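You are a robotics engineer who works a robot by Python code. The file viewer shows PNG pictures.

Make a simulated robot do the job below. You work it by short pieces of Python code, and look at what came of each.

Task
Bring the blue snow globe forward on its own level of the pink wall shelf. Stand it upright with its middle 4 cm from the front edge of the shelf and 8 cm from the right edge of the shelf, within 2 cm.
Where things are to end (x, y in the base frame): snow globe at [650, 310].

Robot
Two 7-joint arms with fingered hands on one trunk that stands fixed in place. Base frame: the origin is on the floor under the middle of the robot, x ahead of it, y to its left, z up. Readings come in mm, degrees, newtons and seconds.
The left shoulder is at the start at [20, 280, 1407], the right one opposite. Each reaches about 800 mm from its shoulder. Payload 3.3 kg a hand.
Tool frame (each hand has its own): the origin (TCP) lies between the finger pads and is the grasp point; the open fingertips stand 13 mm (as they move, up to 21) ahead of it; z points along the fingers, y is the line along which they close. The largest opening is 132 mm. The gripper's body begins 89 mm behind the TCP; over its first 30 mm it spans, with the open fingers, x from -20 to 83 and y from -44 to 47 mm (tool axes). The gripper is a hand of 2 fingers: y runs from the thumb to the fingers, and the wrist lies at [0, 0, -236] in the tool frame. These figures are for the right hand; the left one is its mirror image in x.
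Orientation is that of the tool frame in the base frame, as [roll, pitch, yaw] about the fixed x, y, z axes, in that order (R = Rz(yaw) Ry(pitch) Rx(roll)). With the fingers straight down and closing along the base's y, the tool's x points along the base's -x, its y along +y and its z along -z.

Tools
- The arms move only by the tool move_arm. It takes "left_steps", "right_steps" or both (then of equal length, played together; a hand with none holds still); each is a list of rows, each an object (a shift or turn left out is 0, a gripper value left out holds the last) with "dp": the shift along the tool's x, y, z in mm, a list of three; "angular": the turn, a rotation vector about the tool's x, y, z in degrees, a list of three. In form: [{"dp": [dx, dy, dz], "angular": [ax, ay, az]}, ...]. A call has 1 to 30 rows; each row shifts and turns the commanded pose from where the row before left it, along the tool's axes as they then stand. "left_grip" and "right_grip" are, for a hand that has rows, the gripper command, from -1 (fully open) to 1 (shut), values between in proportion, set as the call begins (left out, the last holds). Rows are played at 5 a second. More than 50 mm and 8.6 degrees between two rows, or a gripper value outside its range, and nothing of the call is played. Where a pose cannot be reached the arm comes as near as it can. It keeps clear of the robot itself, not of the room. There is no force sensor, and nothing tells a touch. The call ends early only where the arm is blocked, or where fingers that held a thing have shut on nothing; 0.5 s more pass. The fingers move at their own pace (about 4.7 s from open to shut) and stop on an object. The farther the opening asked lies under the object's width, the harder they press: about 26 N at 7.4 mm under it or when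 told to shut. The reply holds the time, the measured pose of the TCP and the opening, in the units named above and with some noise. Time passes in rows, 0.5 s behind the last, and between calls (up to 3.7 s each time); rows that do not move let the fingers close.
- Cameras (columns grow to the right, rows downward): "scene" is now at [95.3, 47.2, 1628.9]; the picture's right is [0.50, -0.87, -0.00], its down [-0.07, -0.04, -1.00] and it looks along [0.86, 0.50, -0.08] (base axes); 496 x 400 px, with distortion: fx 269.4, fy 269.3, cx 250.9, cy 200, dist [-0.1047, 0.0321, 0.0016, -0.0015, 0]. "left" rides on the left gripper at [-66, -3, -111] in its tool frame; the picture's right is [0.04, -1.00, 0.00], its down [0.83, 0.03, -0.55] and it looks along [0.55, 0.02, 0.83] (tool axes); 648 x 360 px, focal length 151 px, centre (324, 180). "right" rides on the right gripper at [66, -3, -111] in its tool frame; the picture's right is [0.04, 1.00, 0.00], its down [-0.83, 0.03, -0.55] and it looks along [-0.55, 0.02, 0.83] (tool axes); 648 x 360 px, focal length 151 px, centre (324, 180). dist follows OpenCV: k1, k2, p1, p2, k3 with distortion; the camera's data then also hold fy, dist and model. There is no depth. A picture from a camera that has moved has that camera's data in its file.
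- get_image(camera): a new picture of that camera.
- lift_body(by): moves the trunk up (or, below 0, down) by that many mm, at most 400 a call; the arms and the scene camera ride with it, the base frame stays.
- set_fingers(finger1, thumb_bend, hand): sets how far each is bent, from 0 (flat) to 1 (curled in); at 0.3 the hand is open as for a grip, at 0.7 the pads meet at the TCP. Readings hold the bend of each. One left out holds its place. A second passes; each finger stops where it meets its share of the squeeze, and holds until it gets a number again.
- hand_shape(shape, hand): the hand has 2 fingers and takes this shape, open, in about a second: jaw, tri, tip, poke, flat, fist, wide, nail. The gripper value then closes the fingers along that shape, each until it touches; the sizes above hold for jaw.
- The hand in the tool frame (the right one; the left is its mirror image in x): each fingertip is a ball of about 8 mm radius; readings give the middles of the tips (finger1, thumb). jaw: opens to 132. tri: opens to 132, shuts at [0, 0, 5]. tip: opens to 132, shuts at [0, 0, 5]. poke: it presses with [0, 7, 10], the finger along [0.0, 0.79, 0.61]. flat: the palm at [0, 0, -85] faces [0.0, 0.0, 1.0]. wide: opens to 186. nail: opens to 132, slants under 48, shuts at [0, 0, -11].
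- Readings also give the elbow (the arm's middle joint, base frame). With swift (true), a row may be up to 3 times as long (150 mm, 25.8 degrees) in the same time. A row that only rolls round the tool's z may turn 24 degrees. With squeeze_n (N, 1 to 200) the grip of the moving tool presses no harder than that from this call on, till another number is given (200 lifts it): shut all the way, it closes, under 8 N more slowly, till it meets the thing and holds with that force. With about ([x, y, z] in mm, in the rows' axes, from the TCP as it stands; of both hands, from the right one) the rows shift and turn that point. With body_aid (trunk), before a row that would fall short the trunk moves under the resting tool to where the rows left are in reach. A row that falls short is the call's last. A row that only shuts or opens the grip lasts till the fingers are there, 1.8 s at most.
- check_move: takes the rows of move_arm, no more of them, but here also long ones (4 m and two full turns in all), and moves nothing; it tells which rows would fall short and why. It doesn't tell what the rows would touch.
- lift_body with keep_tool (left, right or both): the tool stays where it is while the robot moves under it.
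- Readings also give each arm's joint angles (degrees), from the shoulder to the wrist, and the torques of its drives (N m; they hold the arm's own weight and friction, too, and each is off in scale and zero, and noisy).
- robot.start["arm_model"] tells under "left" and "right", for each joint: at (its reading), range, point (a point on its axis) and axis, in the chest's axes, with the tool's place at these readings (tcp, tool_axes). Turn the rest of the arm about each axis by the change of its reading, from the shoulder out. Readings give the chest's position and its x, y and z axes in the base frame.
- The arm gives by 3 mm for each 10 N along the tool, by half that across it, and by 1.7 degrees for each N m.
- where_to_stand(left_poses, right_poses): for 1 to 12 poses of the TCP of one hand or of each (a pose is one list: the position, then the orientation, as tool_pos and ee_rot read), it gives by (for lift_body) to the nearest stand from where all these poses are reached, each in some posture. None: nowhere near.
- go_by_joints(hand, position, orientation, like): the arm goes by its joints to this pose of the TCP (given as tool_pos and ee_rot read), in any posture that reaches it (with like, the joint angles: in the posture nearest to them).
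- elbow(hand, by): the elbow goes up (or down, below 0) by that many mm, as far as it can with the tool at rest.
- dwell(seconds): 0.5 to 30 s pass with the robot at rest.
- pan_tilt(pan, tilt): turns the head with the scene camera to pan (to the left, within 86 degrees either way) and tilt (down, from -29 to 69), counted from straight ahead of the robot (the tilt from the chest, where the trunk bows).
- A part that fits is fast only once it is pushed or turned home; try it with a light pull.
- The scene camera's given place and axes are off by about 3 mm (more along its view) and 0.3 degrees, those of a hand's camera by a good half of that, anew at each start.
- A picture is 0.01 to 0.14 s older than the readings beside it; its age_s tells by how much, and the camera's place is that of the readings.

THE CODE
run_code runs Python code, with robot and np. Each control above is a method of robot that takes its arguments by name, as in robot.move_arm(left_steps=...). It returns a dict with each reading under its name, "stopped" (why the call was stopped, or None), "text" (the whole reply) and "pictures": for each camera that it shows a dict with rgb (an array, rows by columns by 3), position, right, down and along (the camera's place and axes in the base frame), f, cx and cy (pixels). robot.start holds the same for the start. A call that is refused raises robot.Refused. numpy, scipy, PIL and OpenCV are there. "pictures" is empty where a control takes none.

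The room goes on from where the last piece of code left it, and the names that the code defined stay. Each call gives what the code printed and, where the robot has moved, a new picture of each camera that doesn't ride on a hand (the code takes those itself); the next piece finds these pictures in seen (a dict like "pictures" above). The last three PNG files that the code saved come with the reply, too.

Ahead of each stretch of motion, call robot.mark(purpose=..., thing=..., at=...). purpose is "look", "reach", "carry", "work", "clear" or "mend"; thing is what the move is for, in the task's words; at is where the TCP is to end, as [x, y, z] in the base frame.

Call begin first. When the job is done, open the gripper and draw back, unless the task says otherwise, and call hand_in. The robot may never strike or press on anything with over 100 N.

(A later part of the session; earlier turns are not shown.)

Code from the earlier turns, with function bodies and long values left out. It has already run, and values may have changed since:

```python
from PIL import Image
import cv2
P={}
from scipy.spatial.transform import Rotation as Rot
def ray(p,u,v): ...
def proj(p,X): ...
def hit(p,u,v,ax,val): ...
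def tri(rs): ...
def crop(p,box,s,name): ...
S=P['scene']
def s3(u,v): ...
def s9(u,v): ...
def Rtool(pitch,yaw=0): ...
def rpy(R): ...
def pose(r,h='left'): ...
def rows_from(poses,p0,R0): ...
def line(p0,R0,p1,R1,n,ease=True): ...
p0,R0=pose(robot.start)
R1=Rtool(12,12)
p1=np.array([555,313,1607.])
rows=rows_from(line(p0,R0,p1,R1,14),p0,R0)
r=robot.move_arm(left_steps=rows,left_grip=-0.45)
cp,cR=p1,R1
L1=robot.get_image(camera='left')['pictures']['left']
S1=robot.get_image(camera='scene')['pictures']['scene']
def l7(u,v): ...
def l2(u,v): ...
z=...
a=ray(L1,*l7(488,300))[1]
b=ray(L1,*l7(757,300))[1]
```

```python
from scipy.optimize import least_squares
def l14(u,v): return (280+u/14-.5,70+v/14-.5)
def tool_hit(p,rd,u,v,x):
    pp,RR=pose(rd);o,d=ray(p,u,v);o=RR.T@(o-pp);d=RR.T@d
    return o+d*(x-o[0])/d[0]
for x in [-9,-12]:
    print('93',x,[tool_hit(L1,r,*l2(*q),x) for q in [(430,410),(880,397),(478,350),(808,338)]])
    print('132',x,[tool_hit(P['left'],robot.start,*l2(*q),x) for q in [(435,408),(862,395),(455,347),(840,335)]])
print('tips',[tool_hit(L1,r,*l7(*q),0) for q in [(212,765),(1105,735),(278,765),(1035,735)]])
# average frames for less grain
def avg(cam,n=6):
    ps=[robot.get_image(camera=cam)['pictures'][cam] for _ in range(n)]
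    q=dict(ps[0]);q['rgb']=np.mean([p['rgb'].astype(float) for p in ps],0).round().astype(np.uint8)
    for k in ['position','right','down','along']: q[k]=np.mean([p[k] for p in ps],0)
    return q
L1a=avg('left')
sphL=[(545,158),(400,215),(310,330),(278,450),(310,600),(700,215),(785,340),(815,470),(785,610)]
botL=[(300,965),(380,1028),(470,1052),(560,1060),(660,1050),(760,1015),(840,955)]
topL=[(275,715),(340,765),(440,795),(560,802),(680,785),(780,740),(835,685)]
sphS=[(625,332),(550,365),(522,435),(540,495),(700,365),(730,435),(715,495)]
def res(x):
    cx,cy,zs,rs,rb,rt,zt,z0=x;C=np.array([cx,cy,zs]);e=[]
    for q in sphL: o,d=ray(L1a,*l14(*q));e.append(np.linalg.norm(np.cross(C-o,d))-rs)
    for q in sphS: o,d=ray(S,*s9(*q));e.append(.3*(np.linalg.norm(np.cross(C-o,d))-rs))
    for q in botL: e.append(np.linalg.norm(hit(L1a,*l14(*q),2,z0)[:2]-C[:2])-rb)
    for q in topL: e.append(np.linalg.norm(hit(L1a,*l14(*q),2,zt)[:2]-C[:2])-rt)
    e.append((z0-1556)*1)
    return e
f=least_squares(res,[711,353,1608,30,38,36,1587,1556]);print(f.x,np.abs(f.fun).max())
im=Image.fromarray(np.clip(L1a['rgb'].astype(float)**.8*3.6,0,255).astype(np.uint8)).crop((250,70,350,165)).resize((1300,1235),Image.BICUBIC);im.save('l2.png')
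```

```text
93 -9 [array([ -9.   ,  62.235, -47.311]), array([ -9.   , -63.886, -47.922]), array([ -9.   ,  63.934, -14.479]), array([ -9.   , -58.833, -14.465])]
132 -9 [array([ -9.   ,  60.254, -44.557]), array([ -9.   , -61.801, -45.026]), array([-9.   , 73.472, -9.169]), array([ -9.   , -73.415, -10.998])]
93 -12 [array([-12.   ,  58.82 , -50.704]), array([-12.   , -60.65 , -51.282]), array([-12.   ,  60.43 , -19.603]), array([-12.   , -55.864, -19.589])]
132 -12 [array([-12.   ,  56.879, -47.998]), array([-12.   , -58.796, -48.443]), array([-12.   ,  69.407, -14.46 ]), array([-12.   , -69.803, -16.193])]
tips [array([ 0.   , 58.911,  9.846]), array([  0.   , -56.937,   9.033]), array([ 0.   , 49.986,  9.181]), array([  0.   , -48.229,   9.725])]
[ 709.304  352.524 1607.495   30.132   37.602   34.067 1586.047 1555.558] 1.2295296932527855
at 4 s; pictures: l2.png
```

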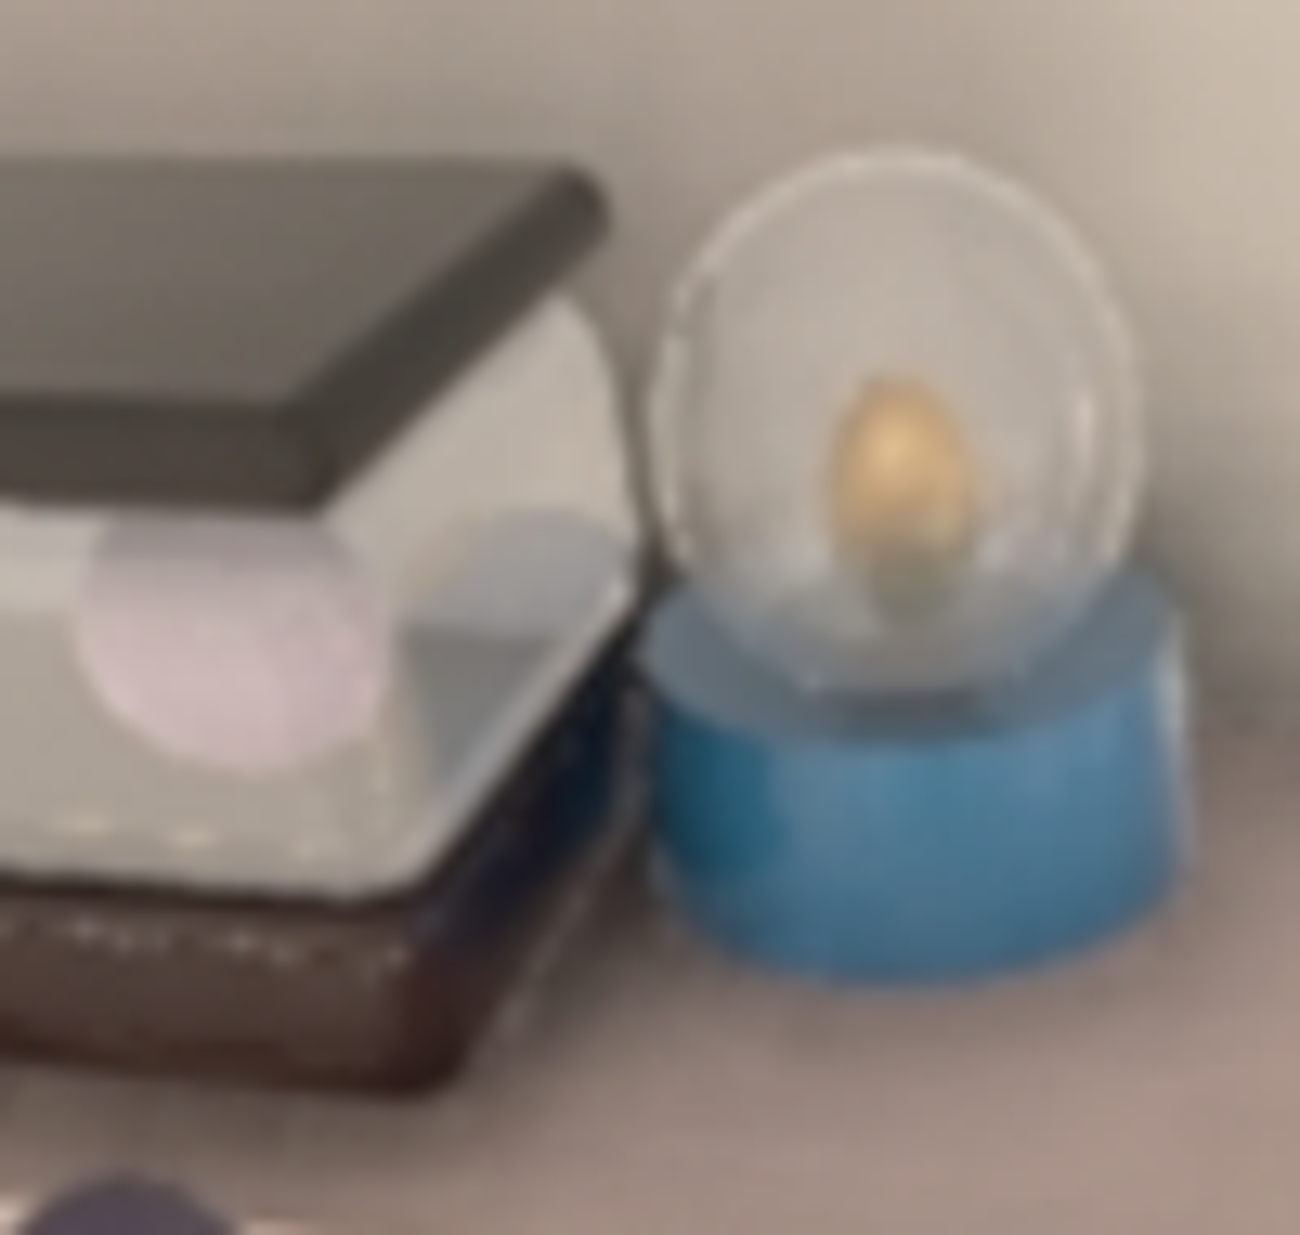

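```python
def l13(u,v): return (250+u/13-.5,70+v/13-.5)
print('glass low',tri([ray(S,*s9(505,510)),ray(L1a,*l13(635,580))]),tri([ray(S,*s9(360,537)),ray(L1a,*l13(385,890))]))
for z in [1580,1584]: print(z,[hit(L1a,*l13(*q),2,z) for q in [(415,870),(630,595),(0,865)]])
print('lid z',[hit(S,*s9(*q),1,392) for q in [(520,343),(520,366),(350,342),(350,374)]])
for z in [1632,1633.5]: print(z,[hit(L1a,*l13(*q),2,z) for q in [(300,405),(575,165)]])
for z in [1625,1626.5]: print(z,[hit(L1a,*l13(*q),2,z) for q in [(320,515),(608,230)]])
C=np.array([709.3,352.5,1607.5])
def Rt(pitch,yaw,roll): return Rtool(pitch,yaw)@Rot.from_euler('z',roll,degrees=True).as_matrix()
def finger(t,s):
    dip=np.interp(t,[8,38,55,74],[25,49,61,71]);pip=np.interp(t,[8,38,55,74],[50,60,61,59]);dz=np.interp(t,[8,38,55,74],[-9,-14,-16,-15])
    pts=[(t,5,8),(dip,dz,10),(pip,-47,12),(33,-85,12)];o=[]
    for a,b in zip(pts[:-1],pts[1:]):
        for k in np.linspace(0,1,5): q=np.array(a)*(1-k)+np.array(b)*k;o.append([0,s*q[0],q[1],q[2]])
    return o
def hand(tl,tr):
    o=finger(tl,1)+finger(tr,-1)
    for y in [-25,0,25]: o+=[[0,y,-100,22],[0,y,-118,22]]
    for z in range(-140,-200,-10): o.append([0,0,z,32])
    o+=[[-66,0,-115,22],[0,0,-236,48]]
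    return np.array(o,float)
def clear(p,R,tl,tr,C=C):
    H=hand(tl,tr);X=p+H[:,:3]@R.T;rr=H[:,3]
    def box(lo,hi): return (np.linalg.norm(np.maximum(np.maximum(np.array(lo)-X,X-np.array(hi)),0),axis=1)-rr).min()
    dr=np.maximum(np.linalg.norm(X[:,:2]-C[:2],axis=1)-35,0);dz=np.maximum(X[:,2]-(C[2]-21.5),0)
    return dict(tank=box([639,392,1556],[728,540,1633]),wall=(749-X[:,0]-rr).min(),side=box([607,226,1300],[750,234,2000]),top=box([610,230,1750],[750,850,1762]),shelf=box([610,230,1546],[750,850,1556]),base=(np.hypot(dr,dz)-rr).min(),ball=(np.linalg.norm(X-C,axis=1)-30.1-rr).min())
def fm(d): return ' '.join(f'{k} {v:.1f}' for k,v in d.items())
for pit,yaw,roll in [(0,30,0),(0,35,0),(10,32,0),(10,32,12),(20,32,12),(25,32,15),(25,35,15),(0,33,-15)]:
    R=Rt(pit,yaw,roll);p=C-R[:,2]*4
    print(pit,yaw,roll,R[:,1],fm(clear(p,R,41,41)))
    print('   ',robot.check_move(left_steps=rows_from(line(cp,cR,p,R,8),cp,cR))['text'].replace('\n',' | '))
```

```text
glass low (array([ 720.065,  393.85 , 1585.126]), [np.float64(0.10045879744545483), np.float64(0.10045879744525522)]) (array([ 643.89 ,  397.601, 1581.775]), [np.float64(1.339359394981924), np.float64(1.339359394981986)])
1580 [array([ 650.578,  398.644, 1580.   ]), array([ 726.859,  397.822, 1580.   ]), array([ 645.088,  449.18 , 1580.   ])]
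1584 [array([ 644.049,  394.861, 1584.   ]), array([ 717.685,  394.067, 1584.   ]), array([ 638.749,  443.645, 1584.   ])]
lid z [array([ 726.077,  392.   , 1634.405]), array([ 726.078,  392.   , 1627.607]), array([ 633.048,  392.   , 1634.094]), array([ 632.988,  392.   , 1625.696])]
1632 [array([ 645.986,  394.941, 1632.   ]), array([ 730.226,  397.158, 1632.   ])]
1633.5 [array([ 641.638,  392.446, 1633.5  ]), array([ 723.884,  394.611, 1633.5  ])]
1625 [array([ 638.002,  391.313, 1625.   ]), array([ 729.882,  393.98 , 1625.   ])]
1626.5 [array([ 634.256,  389.144, 1626.5  ]), array([ 724.178,  391.754, 1626.5  ])]
0 30 0 [-0.5    0.866  0.   ] tank -5.6 wall 10.3 side 13.8 top 54.6 shelf 25.4 base 14.3 ball 2.9
    every row is in reach | left fingertips at the last pose, as now bent (base frame): [[682.0, 399.0, 1609.0], [738.0, 303.0, 1609.0]]
0 35 0 [-0.574  0.819  0.   ] tank -2.7 wall 7.4 side 6.0 top 54.5 shelf 22.8 base 14.3 ball 2.9
    every row is in reach | left fingertips at the last pose, as now bent (base frame): [[678.0, 397.0, 1609.0], [741.0, 306.0, 1609.0]]
10 32 0 [-0.53   0.848  0.   ] tank -4.3 wall 9.1 side 11.6 top 34.8 shelf 43.3 base 14.2 ball 2.9
    every row is in reach | left fingertips at the last pose, as now bent (base frame): [[680.0, 398.0, 1609.0], [739.0, 304.0, 1609.0]]
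10 32 12 [-0.488  0.849  0.205] tank -4.3 wall 10.9 side 11.6 top 36.3 shelf 34.2 base 5.9 ball 2.9
    left hand would fall short: row 8 (row 8: joint 3 at its end (1 is at the shoulder); short by 12.0 mm and 2.0 degrees; another posture of the arm reaches the last pose; with body_aid the robot looks for a place from which the rows are in reach) | left fingertips at the last pose, as now bent (base frame): [[682.0, 398.0, 1620.0], [737.0, 304.0, 1597.0]]
20 32 12 [-0.458  0.867  0.195] tank -5.7 wall 12.1 side 14.1 top 19.1 shelf 35.1 base 6.1 ball 2.9
    left hand would fall short: row 6, 7, 8 (row 6: the arm can't take that pose from this posture; short by 6.0 mm and 1.0 degrees; the last pose is in reach with the trunk moved by 50.0 mm; with body_aid the robot looks for a place from which the rows are in reach) | left fingertips at the last pose, as now bent (base frame): [[684.0, 399.0, 1619.0], [735.0, 303.0, 1598.0]]
25 32 15 [-0.419  0.877  0.235] tank -6.5 wall 13.7 side 14.3 top 12.4 shelf 33.5 base 4.4 ball 2.9
    left hand would fall short: row 6, 7, 8 (row 6: the arm can't take that pose from this posture; short by 17.0 mm and 3.0 degrees; no clear posture reaches the last pose from here; it does with the tool turned by [13.0, -26.0, -7.0] degrees about the base axes; with body_aid the robot looks for a place from which the rows are in reach) | left fingertips at the last pose, as now bent (base frame): [[686.0, 400.0, 1621.0], [733.0, 302.0, 1595.0]]
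25 35 15 [-0.464  0.854  0.235] tank -4.6 wall 11.9 side 6.5 top 12.4 shelf 33.5 base 4.4 ball 2.9
    left hand would fall short: row 6, 7, 8 (row 6: joint 3 at its end (1 is at the shoulder); short by 19.0 mm and 3.0 degrees; no clear posture reaches the last pose from here; it does with the tool turned by [14.0, -26.0, -7.0] degrees about the base axes; with body_aid the robot looks for a place from which the rows are in reach) | left fingertips at the last pose, as now bent (base frame): [[684.0, 399.0, 1621.0], [735.0, 304.0, 1595.0]]
0 33 -15 [-0.526  0.81  -0.259] tank -2.3 wall 9.3 side 9.8 top 57.4 shelf 23.0 base 3.8 ball 2.9
    every row is in reach | left fingertips at the last pose, as now bent (base frame): [[681.0, 396.0, 1594.0], [739.0, 306.0, 1623.0]]
at 4 s; pictures: scene
```

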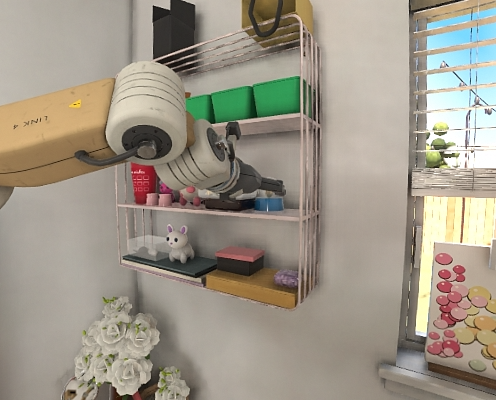

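```python
def hand(tl,tr):
    o=finger(tl,1)+finger(tr,-1)
    for y in [-25,0,25]: o+=[[0,y,-100,22],[0,y*.8,-118,22]]
    for z in range(-140,-200,-10): o.append([0,0,z,32])
    o+=[[-66,0,-115,22],[0,0,-236,48]]
    return np.array(o,float)
def clear(p,R,tl,tr,C=C):
    H=hand(tl,tr);X=p+H[:,:3]@R.T;rr=H[:,3]
    def box(lo,hi): return (np.linalg.norm(np.maximum(np.maximum(np.array(lo)-X,X-np.array(hi)),0),axis=1)-rr).min()
    dr=np.maximum(np.linalg.norm(X[:,:2]-C[:2],axis=1)-34.5,0);dz=np.maximum(X[:,2]-(C[2]-21.5),0)
    return dict(tank=min(box([639,394,1556],[724,540,1626]),box([636,391,1625],[728,540,1634])),wall=(749-X[:,0]-rr).min(),side=box([608,226,1300],[750,233,2000]),top=box([610,230,1750],[750,850,1762]),shelf=box([610,230,1546],[750,850,1556]),base=(np.hypot(dr,dz)-rr).min(),ball=(np.linalg.norm(X-C,axis=1)-30.1-rr).min())
for pit,yaw,roll in [(10,34,-13),(12,34,-13),(12,35,-13),(15,34,-13),(20,35,-13)]:
    R=Rt(pit,yaw,roll);p=C-R[:,2]*5
    print(pit,yaw,roll,R[:,1],fm(clear(p,R,41,41)))
    print('   ',robot.check_move(left_steps=rows_from(line(cp,cR,p,R,8),cp,cR))['text'].split('\n')[0])
Rg=Rt(12,35,-13);pg=C-Rg[:,2]*5
for dx,dy,yaw in [(0,0,35),(-8,-5,33),(-16,-9,31),(-26,-13,28),(-40,-17,25),(-60,-21,22),(-90,-27,18),(-120,-32,15)]:
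    R=Rt(12,yaw,-13);p=pg+[dx,dy,-dx*.05];print(dx,p,fm(clear(p,R,42,42)))
for t,yaw in [(0,35),(.15,31),(.3,24),(.5,14),(.7,5),(.85,-1),(1,-5)]:
    R=Rt(12,yaw,-13);c=C+t*np.array([650-C[0],310-C[1],0]);p=c-R[:,2]*5;print(t,fm(clear(p,R,38,38,c)))
print(fm(clear(p,R,48,48,c)))
```

```text
10 34 -13 [-0.577  0.786 -0.222] tank 1.3 wall 8.0 side 10.5 top 36.3 shelf 33.5 base 5.6 ball 2.9
    every row is in reach
12 34 -13 [-0.584  0.782 -0.22 ] tank 1.5 wall 7.8 side 10.4 top 32.6 shelf 34.3 base 5.6 ball 2.9
    left hand would fall short: row 8 (row 8: joint 7 at its end (1 is at the shoulder); short by 5.0 mm and 1.0 degrees; another posture of the arm reaches the last pose; with body_aid the robot looks for a place from which the rows are in reach)
12 35 -13 [-0.597  0.771 -0.22 ] tank 1.9 wall 7.2 side 7.8 top 32.6 shelf 34.3 base 5.6 ball 2.9
    left hand would fall short: row 8 (row 8: joint 7 at its end (1 is at the shoulder); short by 6.0 mm and 1.0 degrees; another posture of the arm reaches the last pose; with body_aid the robot looks for a place from which the rows are in reach)
15 34 -13 [-0.593  0.775 -0.217] tank 1.7 wall 7.4 side 10.4 top 27.3 shelf 34.6 base 5.7 ball 2.9
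    left hand would fall short: row 8 (row 8: joint 7 at its end (1 is at the shoulder); short by 13.0 mm and 2.0 degrees; another posture of the arm reaches the last pose; with body_aid the robot looks for a place from which the rows are in reach)
20 35 -13 [-0.622  0.754 -0.211] tank 2.6 wall 6.2 side 7.9 top 19.0 shelf 34.8 base 6.0 ball 2.9
    left hand would fall short: row 6, 7, 8 (row 6: joint 3 at its end (1 is at the shoulder); short by 7.0 mm and 1.0 degrees; the last pose is in reach with the trunk moved by 50.0 mm; with body_aid the robot looks for a place from which the rows are in reach)
0 [ 705.294  349.695 1608.54 ] tank 1.1 wall 6.6 side 7.8 top 32.6 shelf 34.1 base 5.9 ball 3.9
-8 [ 697.294  344.695 1608.94 ] tank 5.4 wall 15.7 side 11.0 top 32.4 shelf 34.5 base 7.0 ball 4.6
-16 [ 689.294  340.695 1609.34 ] tank 8.6 wall 24.8 side 10.7 top 33.5 shelf 34.9 base 9.3 ball 6.9
-26 [ 679.294  336.695 1609.84 ] tank 10.5 wall 36.4 side 14.9 top 37.0 shelf 35.4 base 13.7 ball 12.0
-40 [ 665.294  332.695 1610.54 ] tank 13.6 wall 52.2 side 16.3 top 44.6 shelf 36.1 base 22.5 ball 20.7
-60 [ 645.294  328.695 1611.54 ] tank 19.0 wall 74.0 side 13.1 top 58.8 shelf 37.1 base 38.2 ball 35.7
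-90 [ 615.294  322.695 1613.04 ] tank 38.0 wall 106.5 side 13.8 top 84.2 shelf 39.0 base 63.8 ball 63.0
-120 [ 585.294  317.695 1614.54 ] tank 62.3 wall 138.5 side 29.0 top 111.3 shelf 50.2 base 91.1 ball 91.9
0 tank 4.2 wall 9.0 side 7.8 top 32.6 shelf 34.7 base 5.4 ball -0.1
0.15 tank 7.7 wall 20.0 side 12.9 top 33.0 shelf 34.7 base 5.4 ball -0.1
0.3 tank 9.1 wall 32.8 side 21.2 top 36.0 shelf 34.7 base 5.4 ball -0.1
0.5 tank 10.4 wall 50.7 side 17.9 top 42.8 shelf 34.7 base 5.4 ball -0.1
0.7 tank 13.5 wall 68.2 side 15.3 top 50.2 shelf 34.7 base 5.4 ball -0.1
0.85 tank 17.5 wall 81.0 side 13.8 top 55.4 shelf 34.7 base 5.4 ball -0.1
1 tank 23.6 wall 89.5 side 13.4 top 60.9 shelf 34.7 base 5.4 ball -0.1
tank 18.4 wall 89.2 side 11.5 top 60.9 shelf 32.9 base 8.5 ball 9.9
at 4 s; pictures: scene
```

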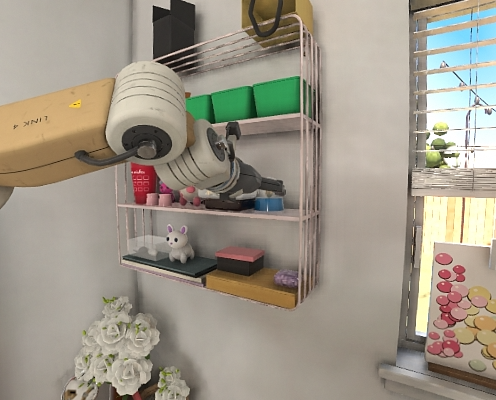

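```python
PIT,ROLL=5,-13
Rg=Rt(PIT,35,ROLL);pg=C-Rg[:,2]*5
way=[(-138,-34.5,13.5,11,-2),(-120,-32,15,9.5,-5),(-98,-28.5,17.5,8,-8),(-76,-24.5,20,6.5,-11),(-56,-20.5,22.5,5.5,-12.5),(-40,-17,25,5,-13)]
A=[(pg+[dx,dy,0],Rt(pi,ya,ro)) for dx,dy,ya,pi,ro in way]
B=[(pg+[dx,dy,0],Rt(PIT,ya,ROLL)) for dx,dy,ya in [(-26,-13,28),(-16,-9,31),(-8,-5,33),(0,0,35),(5,3,37)]]
D=[]
for t,yaw in [(.15,31),(.3,24),(.5,14),(.7,5),(.85,-1),(1,-5)]:
    R=Rt(PIT,yaw,ROLL);c=C+t*np.array([650-C[0],310-C[1],0]);D.append((c-R[:,2]*5+[0,0,10],R))
for p,R in A: print(p,fm(clear(p,R,52,52)))
for p,R in B: print(p,fm(clear(p,R,42,42)))
print(robot.check_move(left_steps=rows_from(A+B+D,cp,cR))['text'])
```

```text
[ 567.22   315.143 1607.936] tank 74.6 wall 156.5 side 32.4 top 129.3 shelf 50.6 base 109.5 ball 112.4
[ 585.22   317.643 1607.936] tank 59.9 wall 136.9 side 22.5 top 116.2 shelf 47.9 base 93.3 ball 96.2
[ 607.22   321.143 1607.936] tank 41.0 wall 112.6 side 14.4 top 100.0 shelf 38.4 base 74.1 ball 75.0
[ 629.22   325.143 1607.936] tank 22.7 wall 88.6 side 8.5 top 85.3 shelf 33.3 base 55.0 ball 55.2
[ 649.22   329.143 1607.936] tank 9.4 wall 66.8 side 11.9 top 72.2 shelf 30.7 base 38.6 ball 39.2
[ 665.22   332.643 1607.936] tank 5.8 wall 48.9 side 14.6 top 62.3 shelf 30.1 base 26.8 ball 28.5
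[ 679.22   336.643 1607.936] tank 10.0 wall 37.4 side 13.9 top 54.0 shelf 30.5 base 12.3 ball 12.4
[ 689.22   340.643 1607.936] tank 8.0 wall 25.7 side 9.9 top 49.4 shelf 30.5 base 8.2 ball 7.2
[ 697.22   344.643 1607.936] tank 4.8 wall 16.6 side 9.5 top 47.1 shelf 30.5 base 6.3 ball 4.8
[ 705.22   349.643 1607.936] tank 0.4 wall 7.6 side 7.9 top 46.0 shelf 30.5 base 5.7 ball 3.9
[ 710.22   352.643 1607.936] tank -1.8 wall 1.5 side 2.3 top 46.0 shelf 30.5 base 5.6 ball 3.8
every row is in reach
left fingertips at the last pose, as now bent (base frame): [[653.0, 362.0, 1607.0], [645.0, 254.0, 1632.0]]
at 4 s; pictures: scene
```

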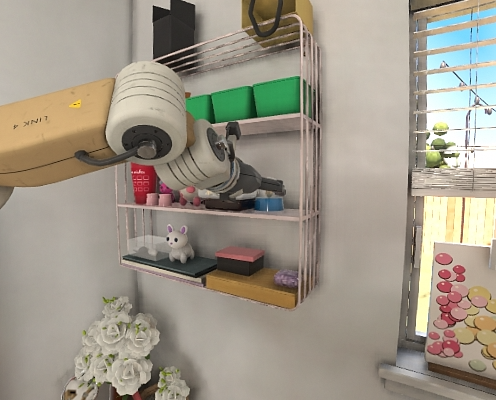

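```python
robot.mark(purpose='reach',thing='blue snow globe',at=[float(a) for a in A[-1][0]])
r2=robot.move_arm(left_steps=rows_from(A,cp,cR),left_grip=1-68/66)
cp,cR=A[-1]
def show(r):
    for k in ['stopped','clock','left_tool_pos','left_opening','left_fingertips','left_bend','left_joint angles','left_joint torques']: print(k,r[k])
    p,R=pose(r);print('err',p-cp,Rot.from_matrix(R@cR.T).as_rotvec(degrees=True))
show(r2)
L2=avg('left',4);S2=avg('scene',3)
crop(L2,(0,0,648,360),2,'l.png');crop(L2,(240,70,410,230),8,'l2.png');crop(S2,(200,110,340,240),9,'s2.png')
```

```text
stopped None
clock 6.4
left_tool_pos [665.8, 331.9, 1609.4]
left_opening 68.0
left_fingertips [[0.0, 41.4, 4.7], [-0.2, -43.4, 5.3]]
left_bend [0.5, 0.49]
left_joint angles [138.5, 13.8, -121.5, 61.9, -61.3, -28.8, -104.7]
left_joint torques [13.81, -1.06, 2.99, -4.62, 0.87, -0.68, -0.11]
err [ 0.58  -0.743  1.464] [-0.078 -0.116 -0.157]
at 6 s; pictures: scene, l.png, l2.png, s2.png
```

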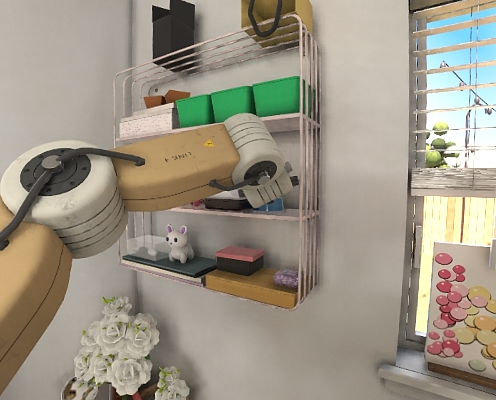

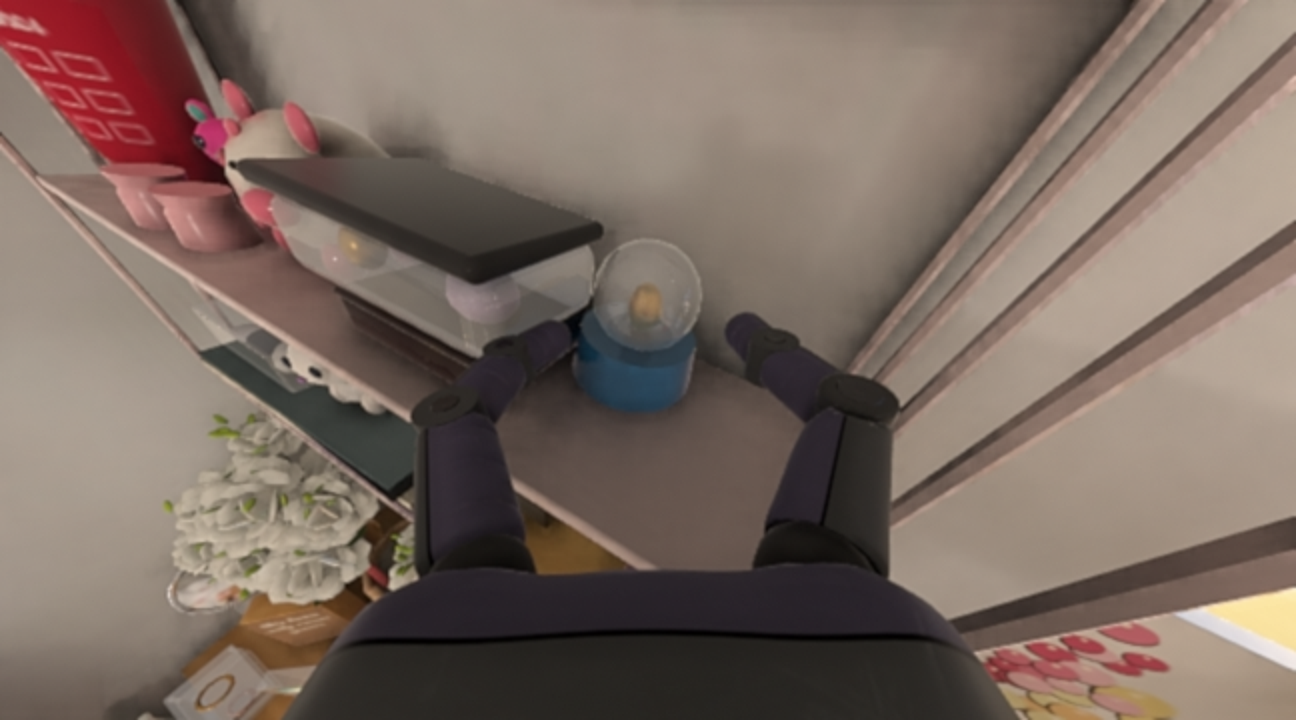

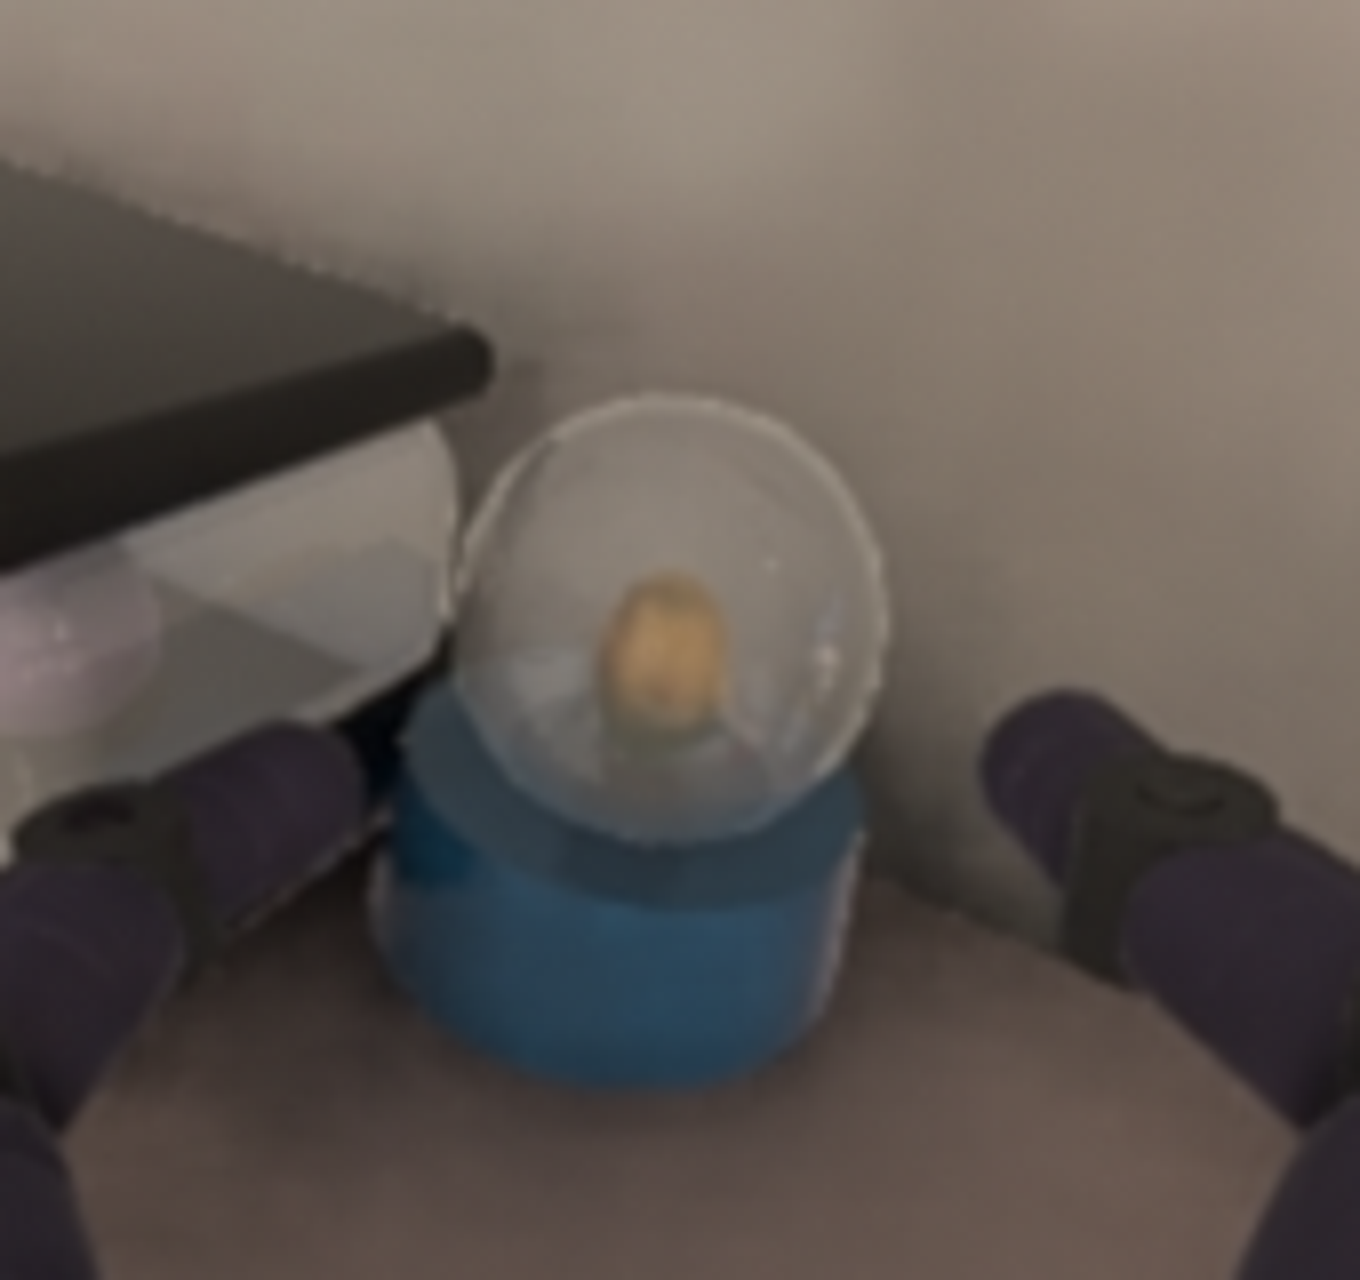

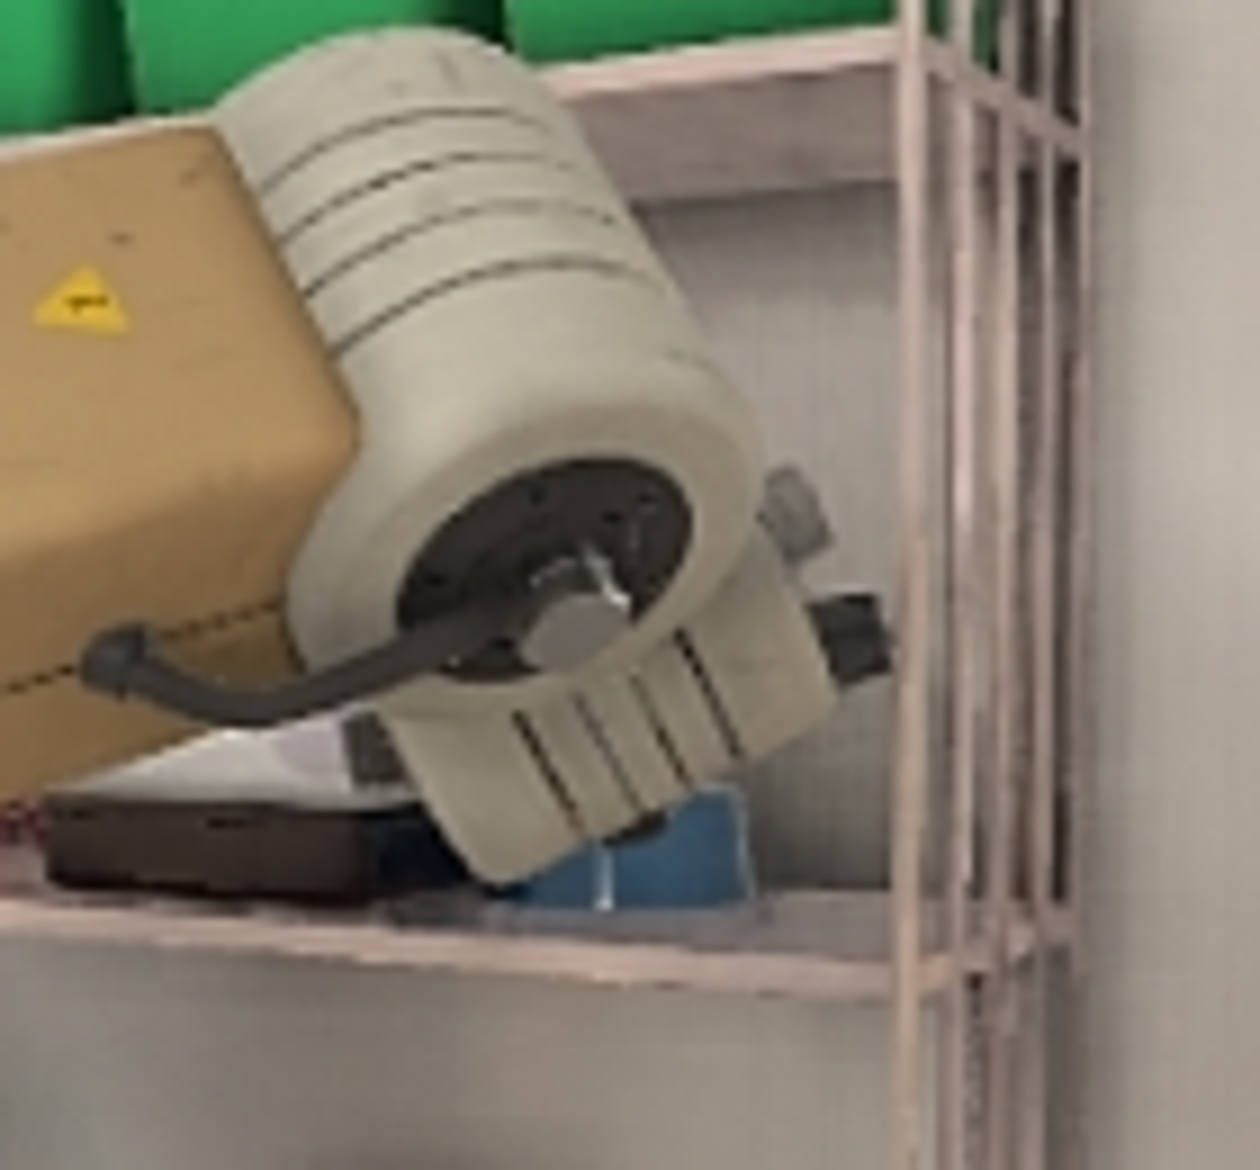

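```python
def l8(u,v): return (240+u/8-.5,70+v/8-.5)
sph2=[(675,393),(560,430),(480,520),(455,600),(480,735),(570,820),(670,843),(780,812),(865,720),(890,615),(860,505),(780,420)]
bot2=[(390,965),(470,1045),(560,1085),(660,1093),(750,1075),(820,1020)]
top2=[(410,760),(470,840),(570,893),(690,912),(790,893),(860,830)]
def res2(x):
    e=res(x)[:-1];cx,cy,zs,rs,rb,rt,zt,z0=x;C=np.array([cx,cy,zs])
    for q in sph2: o,d=ray(L2,*l8(*q));e.append(2*(np.linalg.norm(np.cross(C-o,d))-rs))
    for q in bot2: e.append(2*(np.linalg.norm(hit(L2,*l8(*q),2,z0)[:2]-C[:2])-rb))
    for q in top2: e.append(2*(np.linalg.norm(hit(L2,*l8(*q),2,zt)[:2]-C[:2])-rt))
    return e
f2=least_squares(res2,f.x);print(f2.x,np.abs(f2.fun).max())
print('lid back',tri([ray(L1a,*l13(590,200)),ray(L2,*l8(475,358))]))
print('lid front top',tri([ray(L1a,*l13(300,410)),ray(L2,*l2(473,259))]))
print('lid front bot',tri([ray(L1a,*l13(315,512)),ray(L2,*l2(476,283))]))
print('glass back low',tri([ray(L1a,*l13(635,585)),ray(L2,*l8(440,635))]))
print('glass back up',tri([ray(L1a,*l13(600,360)),ray(L2,*l8(455,480))]))
print('wall',[hit(L2,*l8(*q),2,f2.x[7]) for q in [(880,880),(1050,950)]])
print('front',[hit(L2,*l2(*q),2,f2.x[7]) for q in [(520,482),(650,565),(300,345)]])
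def vert(a,b):
    (o1,d1),(o2,d2)=a,b;t=np.linalg.solve(np.array([d1[:2],-d2[:2]]).T,(o2-o1)[:2]);return o1[:2]+t[0]*d1[:2]
print('post',vert(ray(L1,*l2(897,130)),ray(L2,*l2(1200,568))),vert(ray(S,*s9(910,500)),ray(L2,*l2(1200,568))))
for x in [-9,-11]: print([tool_hit(L2,r2,*q,x) for q in [l8(100,815),l8(15,845),l8(1180,795),l8(1278,810),l2(445,403),l2(412,412),l2(862,393),l2(899,405)]])
im=cv2.resize(L2['rgb'],None,fx=2,fy=2,interpolation=cv2.INTER_CUBIC)
pp,RR=pose(r2)
for h in np.array(finger(41.4,1)+finger(43.4,-1)):
    X=pp+RR@h[:3];u=proj(L2,X)[0];dd=(X-L2['position'])@L2['along']
    cv2.circle(im,tuple(int(round(2*a+.5)) for a in u),int(2*151.4*h[3]/dd),(0,255,0),1)
Image.fromarray(im).save('l.png')
```

```text
[ 706.543  351.171 1609.229   29.439   37.815   33.553 1587.186 1557.416] 1.546485392137015
lid back (array([ 712.01 ,  388.712, 1632.889]), [np.float64(0.11847893197922285), np.float64(0.11847893197869595)])
lid front top (array([ 633.56 ,  388.02 , 1636.068]), [np.float64(0.21464277475101148), np.float64(0.21464277475086746)])
lid front bot (array([ 634.243,  389.558, 1626.751]), [np.float64(0.009157742049175124), np.float64(0.009157742049251336)])
glass back low (array([ 716.986,  393.407, 1586.408]), [np.float64(0.9121316646553858), np.float64(0.9121316646553969)])
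glass back up (array([ 712.879,  390.94 , 1615.159]), [np.float64(0.07798403005139068), np.float64(0.07798403005152114)])
wall [array([ 745.945,  316.563, 1557.416]), array([ 747.135,  284.708, 1557.416])]
front [array([ 611.93 ,  354.323, 1557.416]), array([ 611.804,  292.967, 1557.416]), array([ 610.799,  501.547, 1557.416])]
post [613.414 229.929] [612.963 230.552]
[array([ -9.   ,  54.053, -11.368]), array([ -9.   ,  59.972, -16.515]), array([ -9.   , -48.149, -14.338]), array([ -9.   , -55.784, -17.611]), array([ -9.   ,  58.092, -45.423]), array([ -9.   ,  65.573, -48.917]), array([ -9.   , -61.394, -46.328]), array([ -9.   , -68.035, -51.621])]
[array([-11.   ,  52.015, -14.933]), array([-11.   ,  57.726, -19.897]), array([-11.   , -46.58 , -17.798]), array([-11.   , -53.945, -20.955]), array([-11.   ,  55.912, -47.785]), array([-11.   ,  63.129, -51.156]), array([-11.   , -59.357, -48.658]), array([-11.   , -65.764, -53.764])]
at 6 s; pictures: l.png
```

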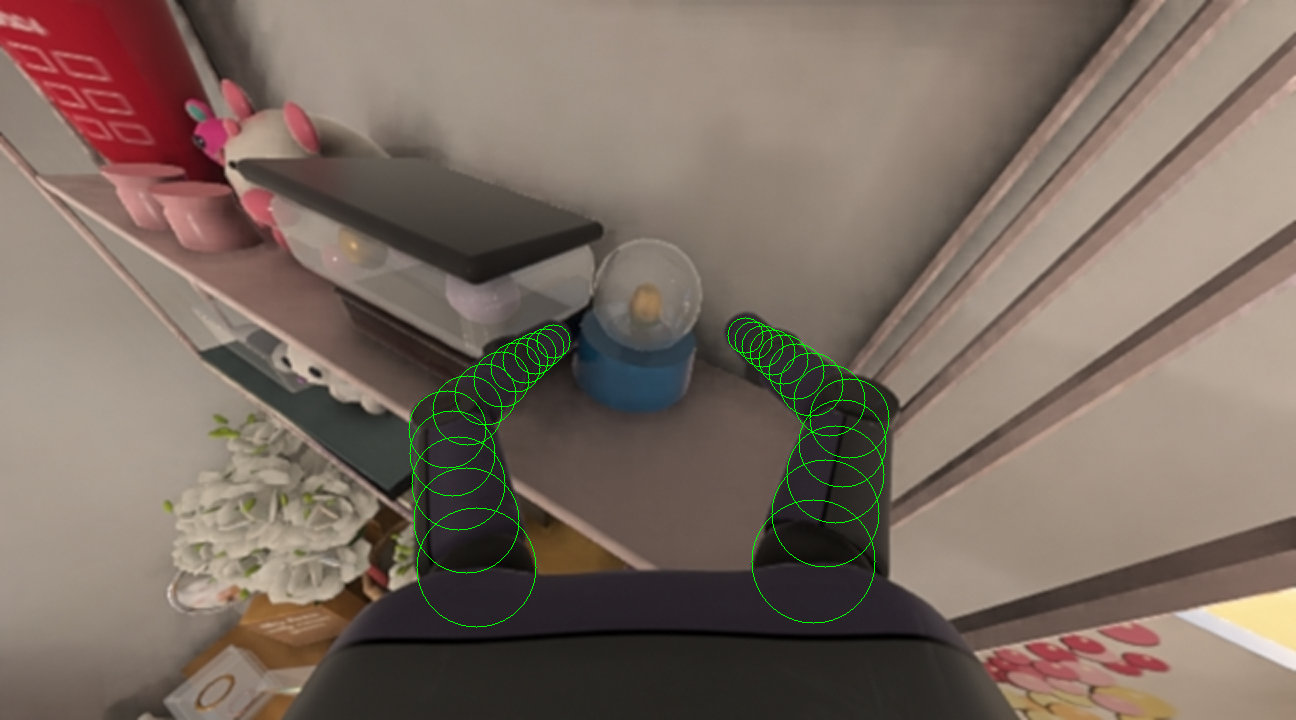

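```python
C=np.array([707,351.4,1607.6])
Rg=Rt(PIT,35.5,ROLL);pg=C-Rg[:,2]*5-Rg[:,1]*.5
B=[(pg+[dx,dy,0],Rt(PIT,ya,ROLL)) for dx,dy,ya in [(-26,-13,28.5),(-16,-9,31.5),(-8,-5,34),(-3,-2,35.2),(0,0,35.5)]]
for p,R in B: print(p,fm(clear(p,R,41.4,43.4,C)))
rows=rows_from(B,cp,cR)
ck=robot.check_move(left_steps=rows)['text'];print(ck)
if 'every row' in ck:
    robot.mark(purpose='reach',thing='blue snow globe',at=[float(a) for a in pg])
    r3=robot.move_arm(left_steps=rows);cp,cR=B[-1];show(r3)
    L3=avg('left',3)
    crop(L3,(0,0,648,360),2,'l.png');crop(L3,(240,90,410,250),8,'l2.png');print((proj(L3,C)+.5-[240,90])*8)
```

```text
[ 677.236  335.117 1608.148] tank 12.2 wall 38.5 side 12.0 top 54.5 shelf 30.9 base 11.8 ball 12.8
[ 687.236  339.117 1608.148] tank 10.2 wall 26.7 side 8.2 top 49.7 shelf 30.8 base 7.9 ball 7.3
[ 695.236  343.117 1608.148] tank 7.1 wall 17.3 side 6.4 top 47.1 shelf 30.8 base 6.1 ball 4.2
[ 700.236  346.117 1608.148] tank 4.5 wall 11.6 side 7.3 top 46.2 shelf 30.8 base 5.6 ball 3.1
[ 703.236  348.117 1608.148] tank 2.6 wall 8.5 side 6.7 top 45.9 shelf 30.8 base 5.4 ball 2.8
every row is in reach
left fingertips at the last pose, as now bent (base frame): [[682.0, 383.0, 1600.0], [732.0, 316.0, 1619.0]]
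stopped None
clock 8.3
left_tool_pos [704.6, 345.8, 1610.2]
left_opening 67.6
left_fingertips [[-0.6, 41.0, 5.0], [-0.2, -43.4, 5.3]]
left_bend [0.5, 0.49]
left_joint angles [121.3, -4.7, -98.9, 8.3, -48.7, -38.8, -143.9]
left_joint torques [16.11, 1.75, 0.19, -1.22, 1.53, -0.48, -0.06]
err [ 1.364 -2.317  2.052] [-0.184 -0.036 -0.071]
[[635.41  650.648]]
at 8 s; pictures: scene, l.png, l2.png
```

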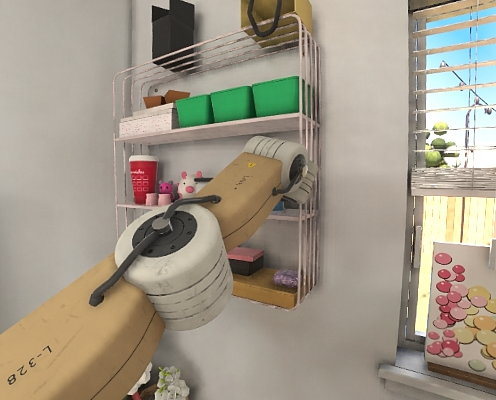

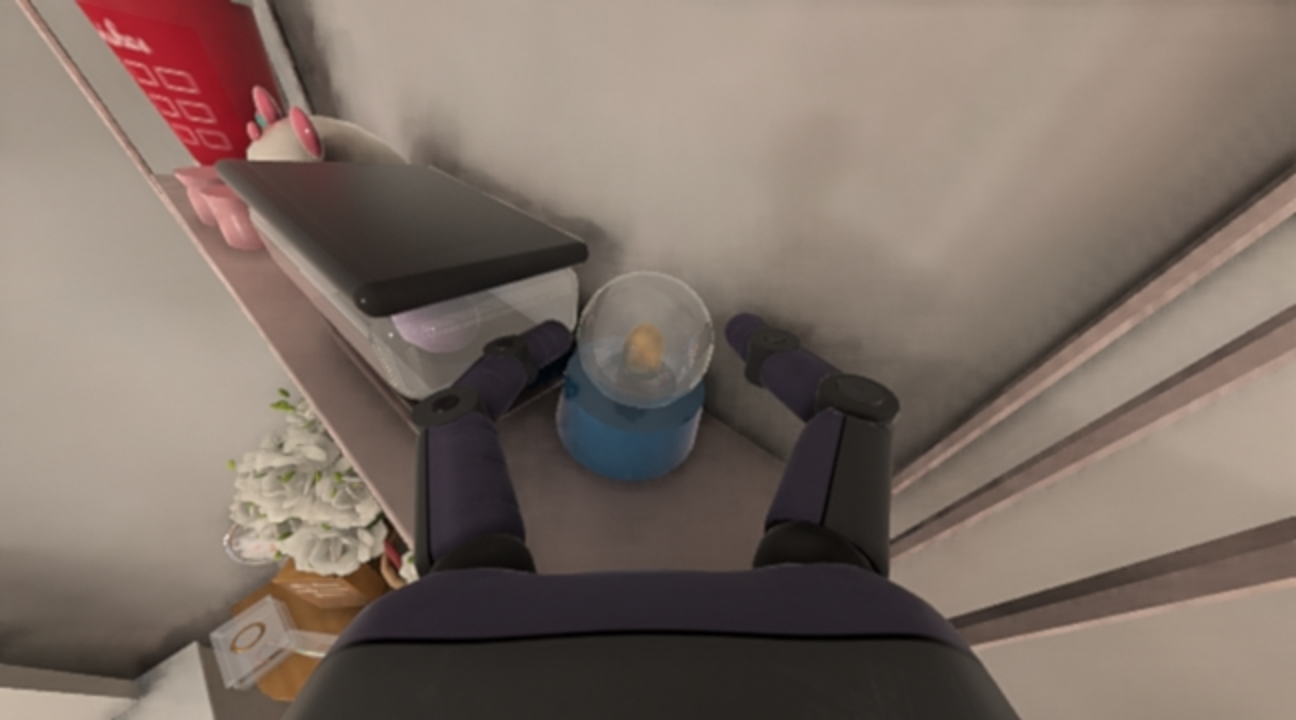

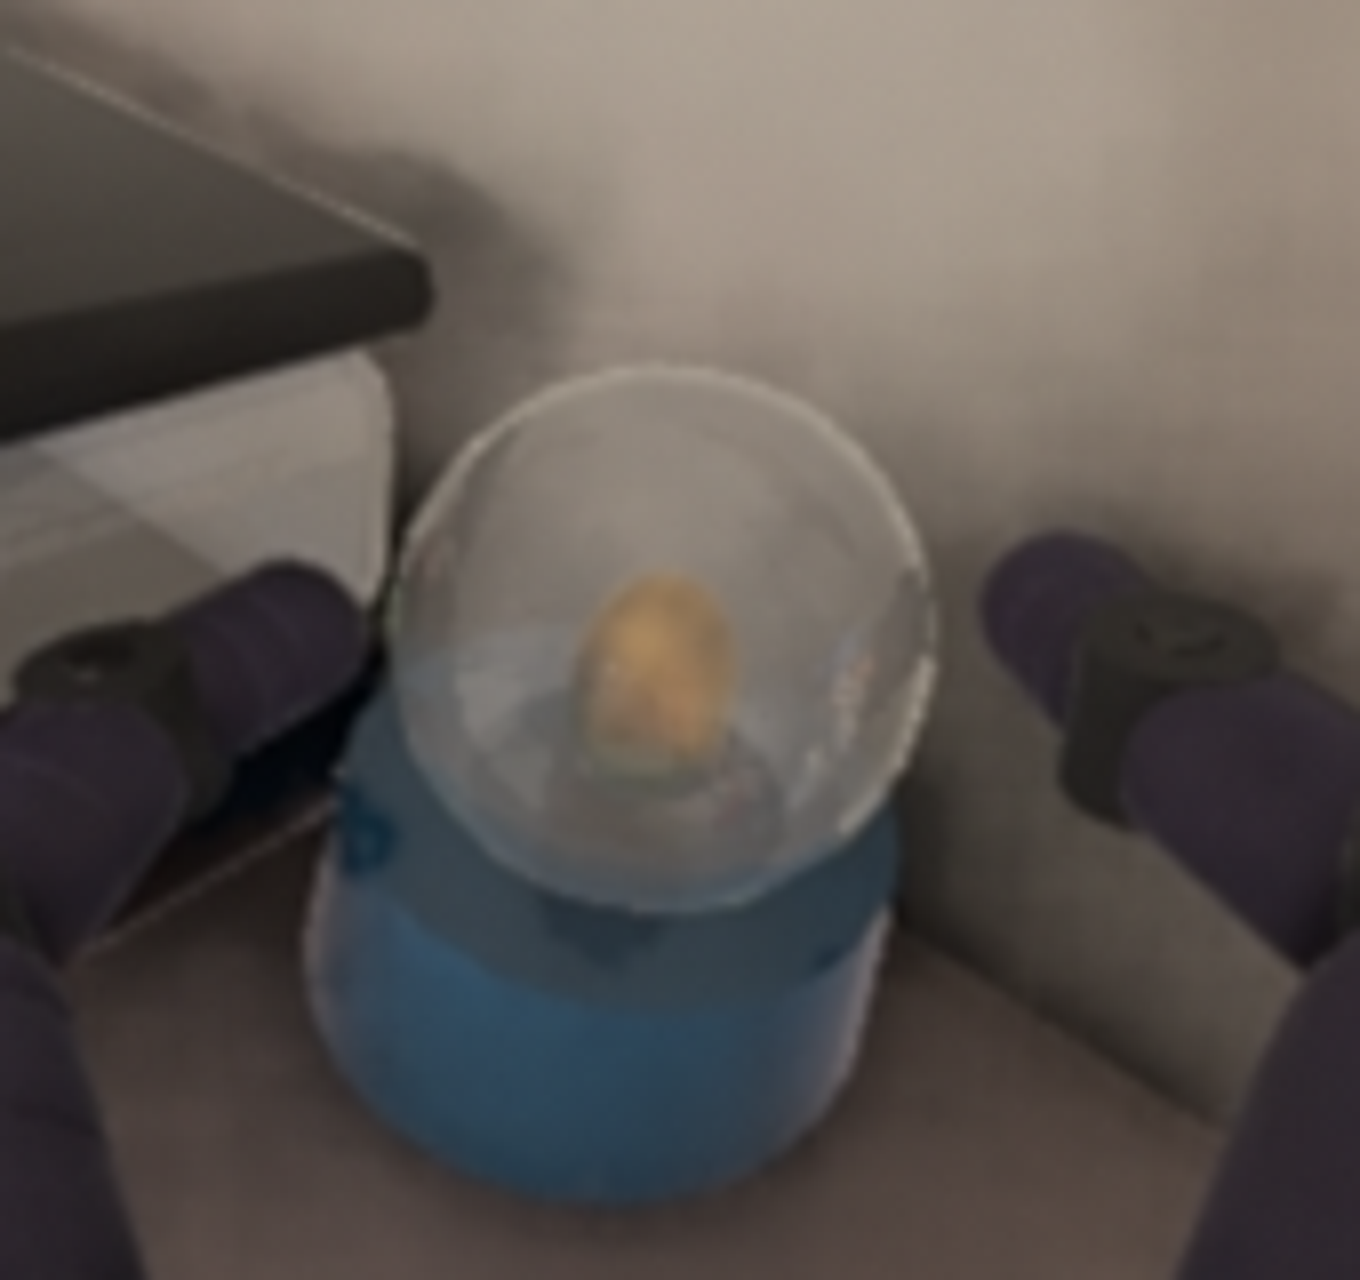

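```python
r4=robot.move_arm(left_steps=[{'dp':[0,0,0]}],left_grip=1,squeeze_n=16);show(r4)
L4=avg('left',2)
crop(L4,(240,90,410,250),8,'l2.png');print(robot.get_image(camera='left')['text'])
```

```text
stopped None
clock 9.9
left_tool_pos [704.8, 346.2, 1610.3]
left_opening 48.4
left_fingertips [[0.0, 32.7, 4.5], [0.6, -31.5, 4.8]]
left_bend [0.55, 0.55]
left_joint angles [121.3, -4.7, -99.1, 8.4, -48.7, -38.7, -143.6]
left_joint torques [16.4, 0.33, 0.52, -1.14, 1.34, -0.29, -0.14]
err [ 1.564 -1.917  2.152] [-0.171 -0.084  0.034]
taken
at 10 s; pictures: scene, l2.png
```

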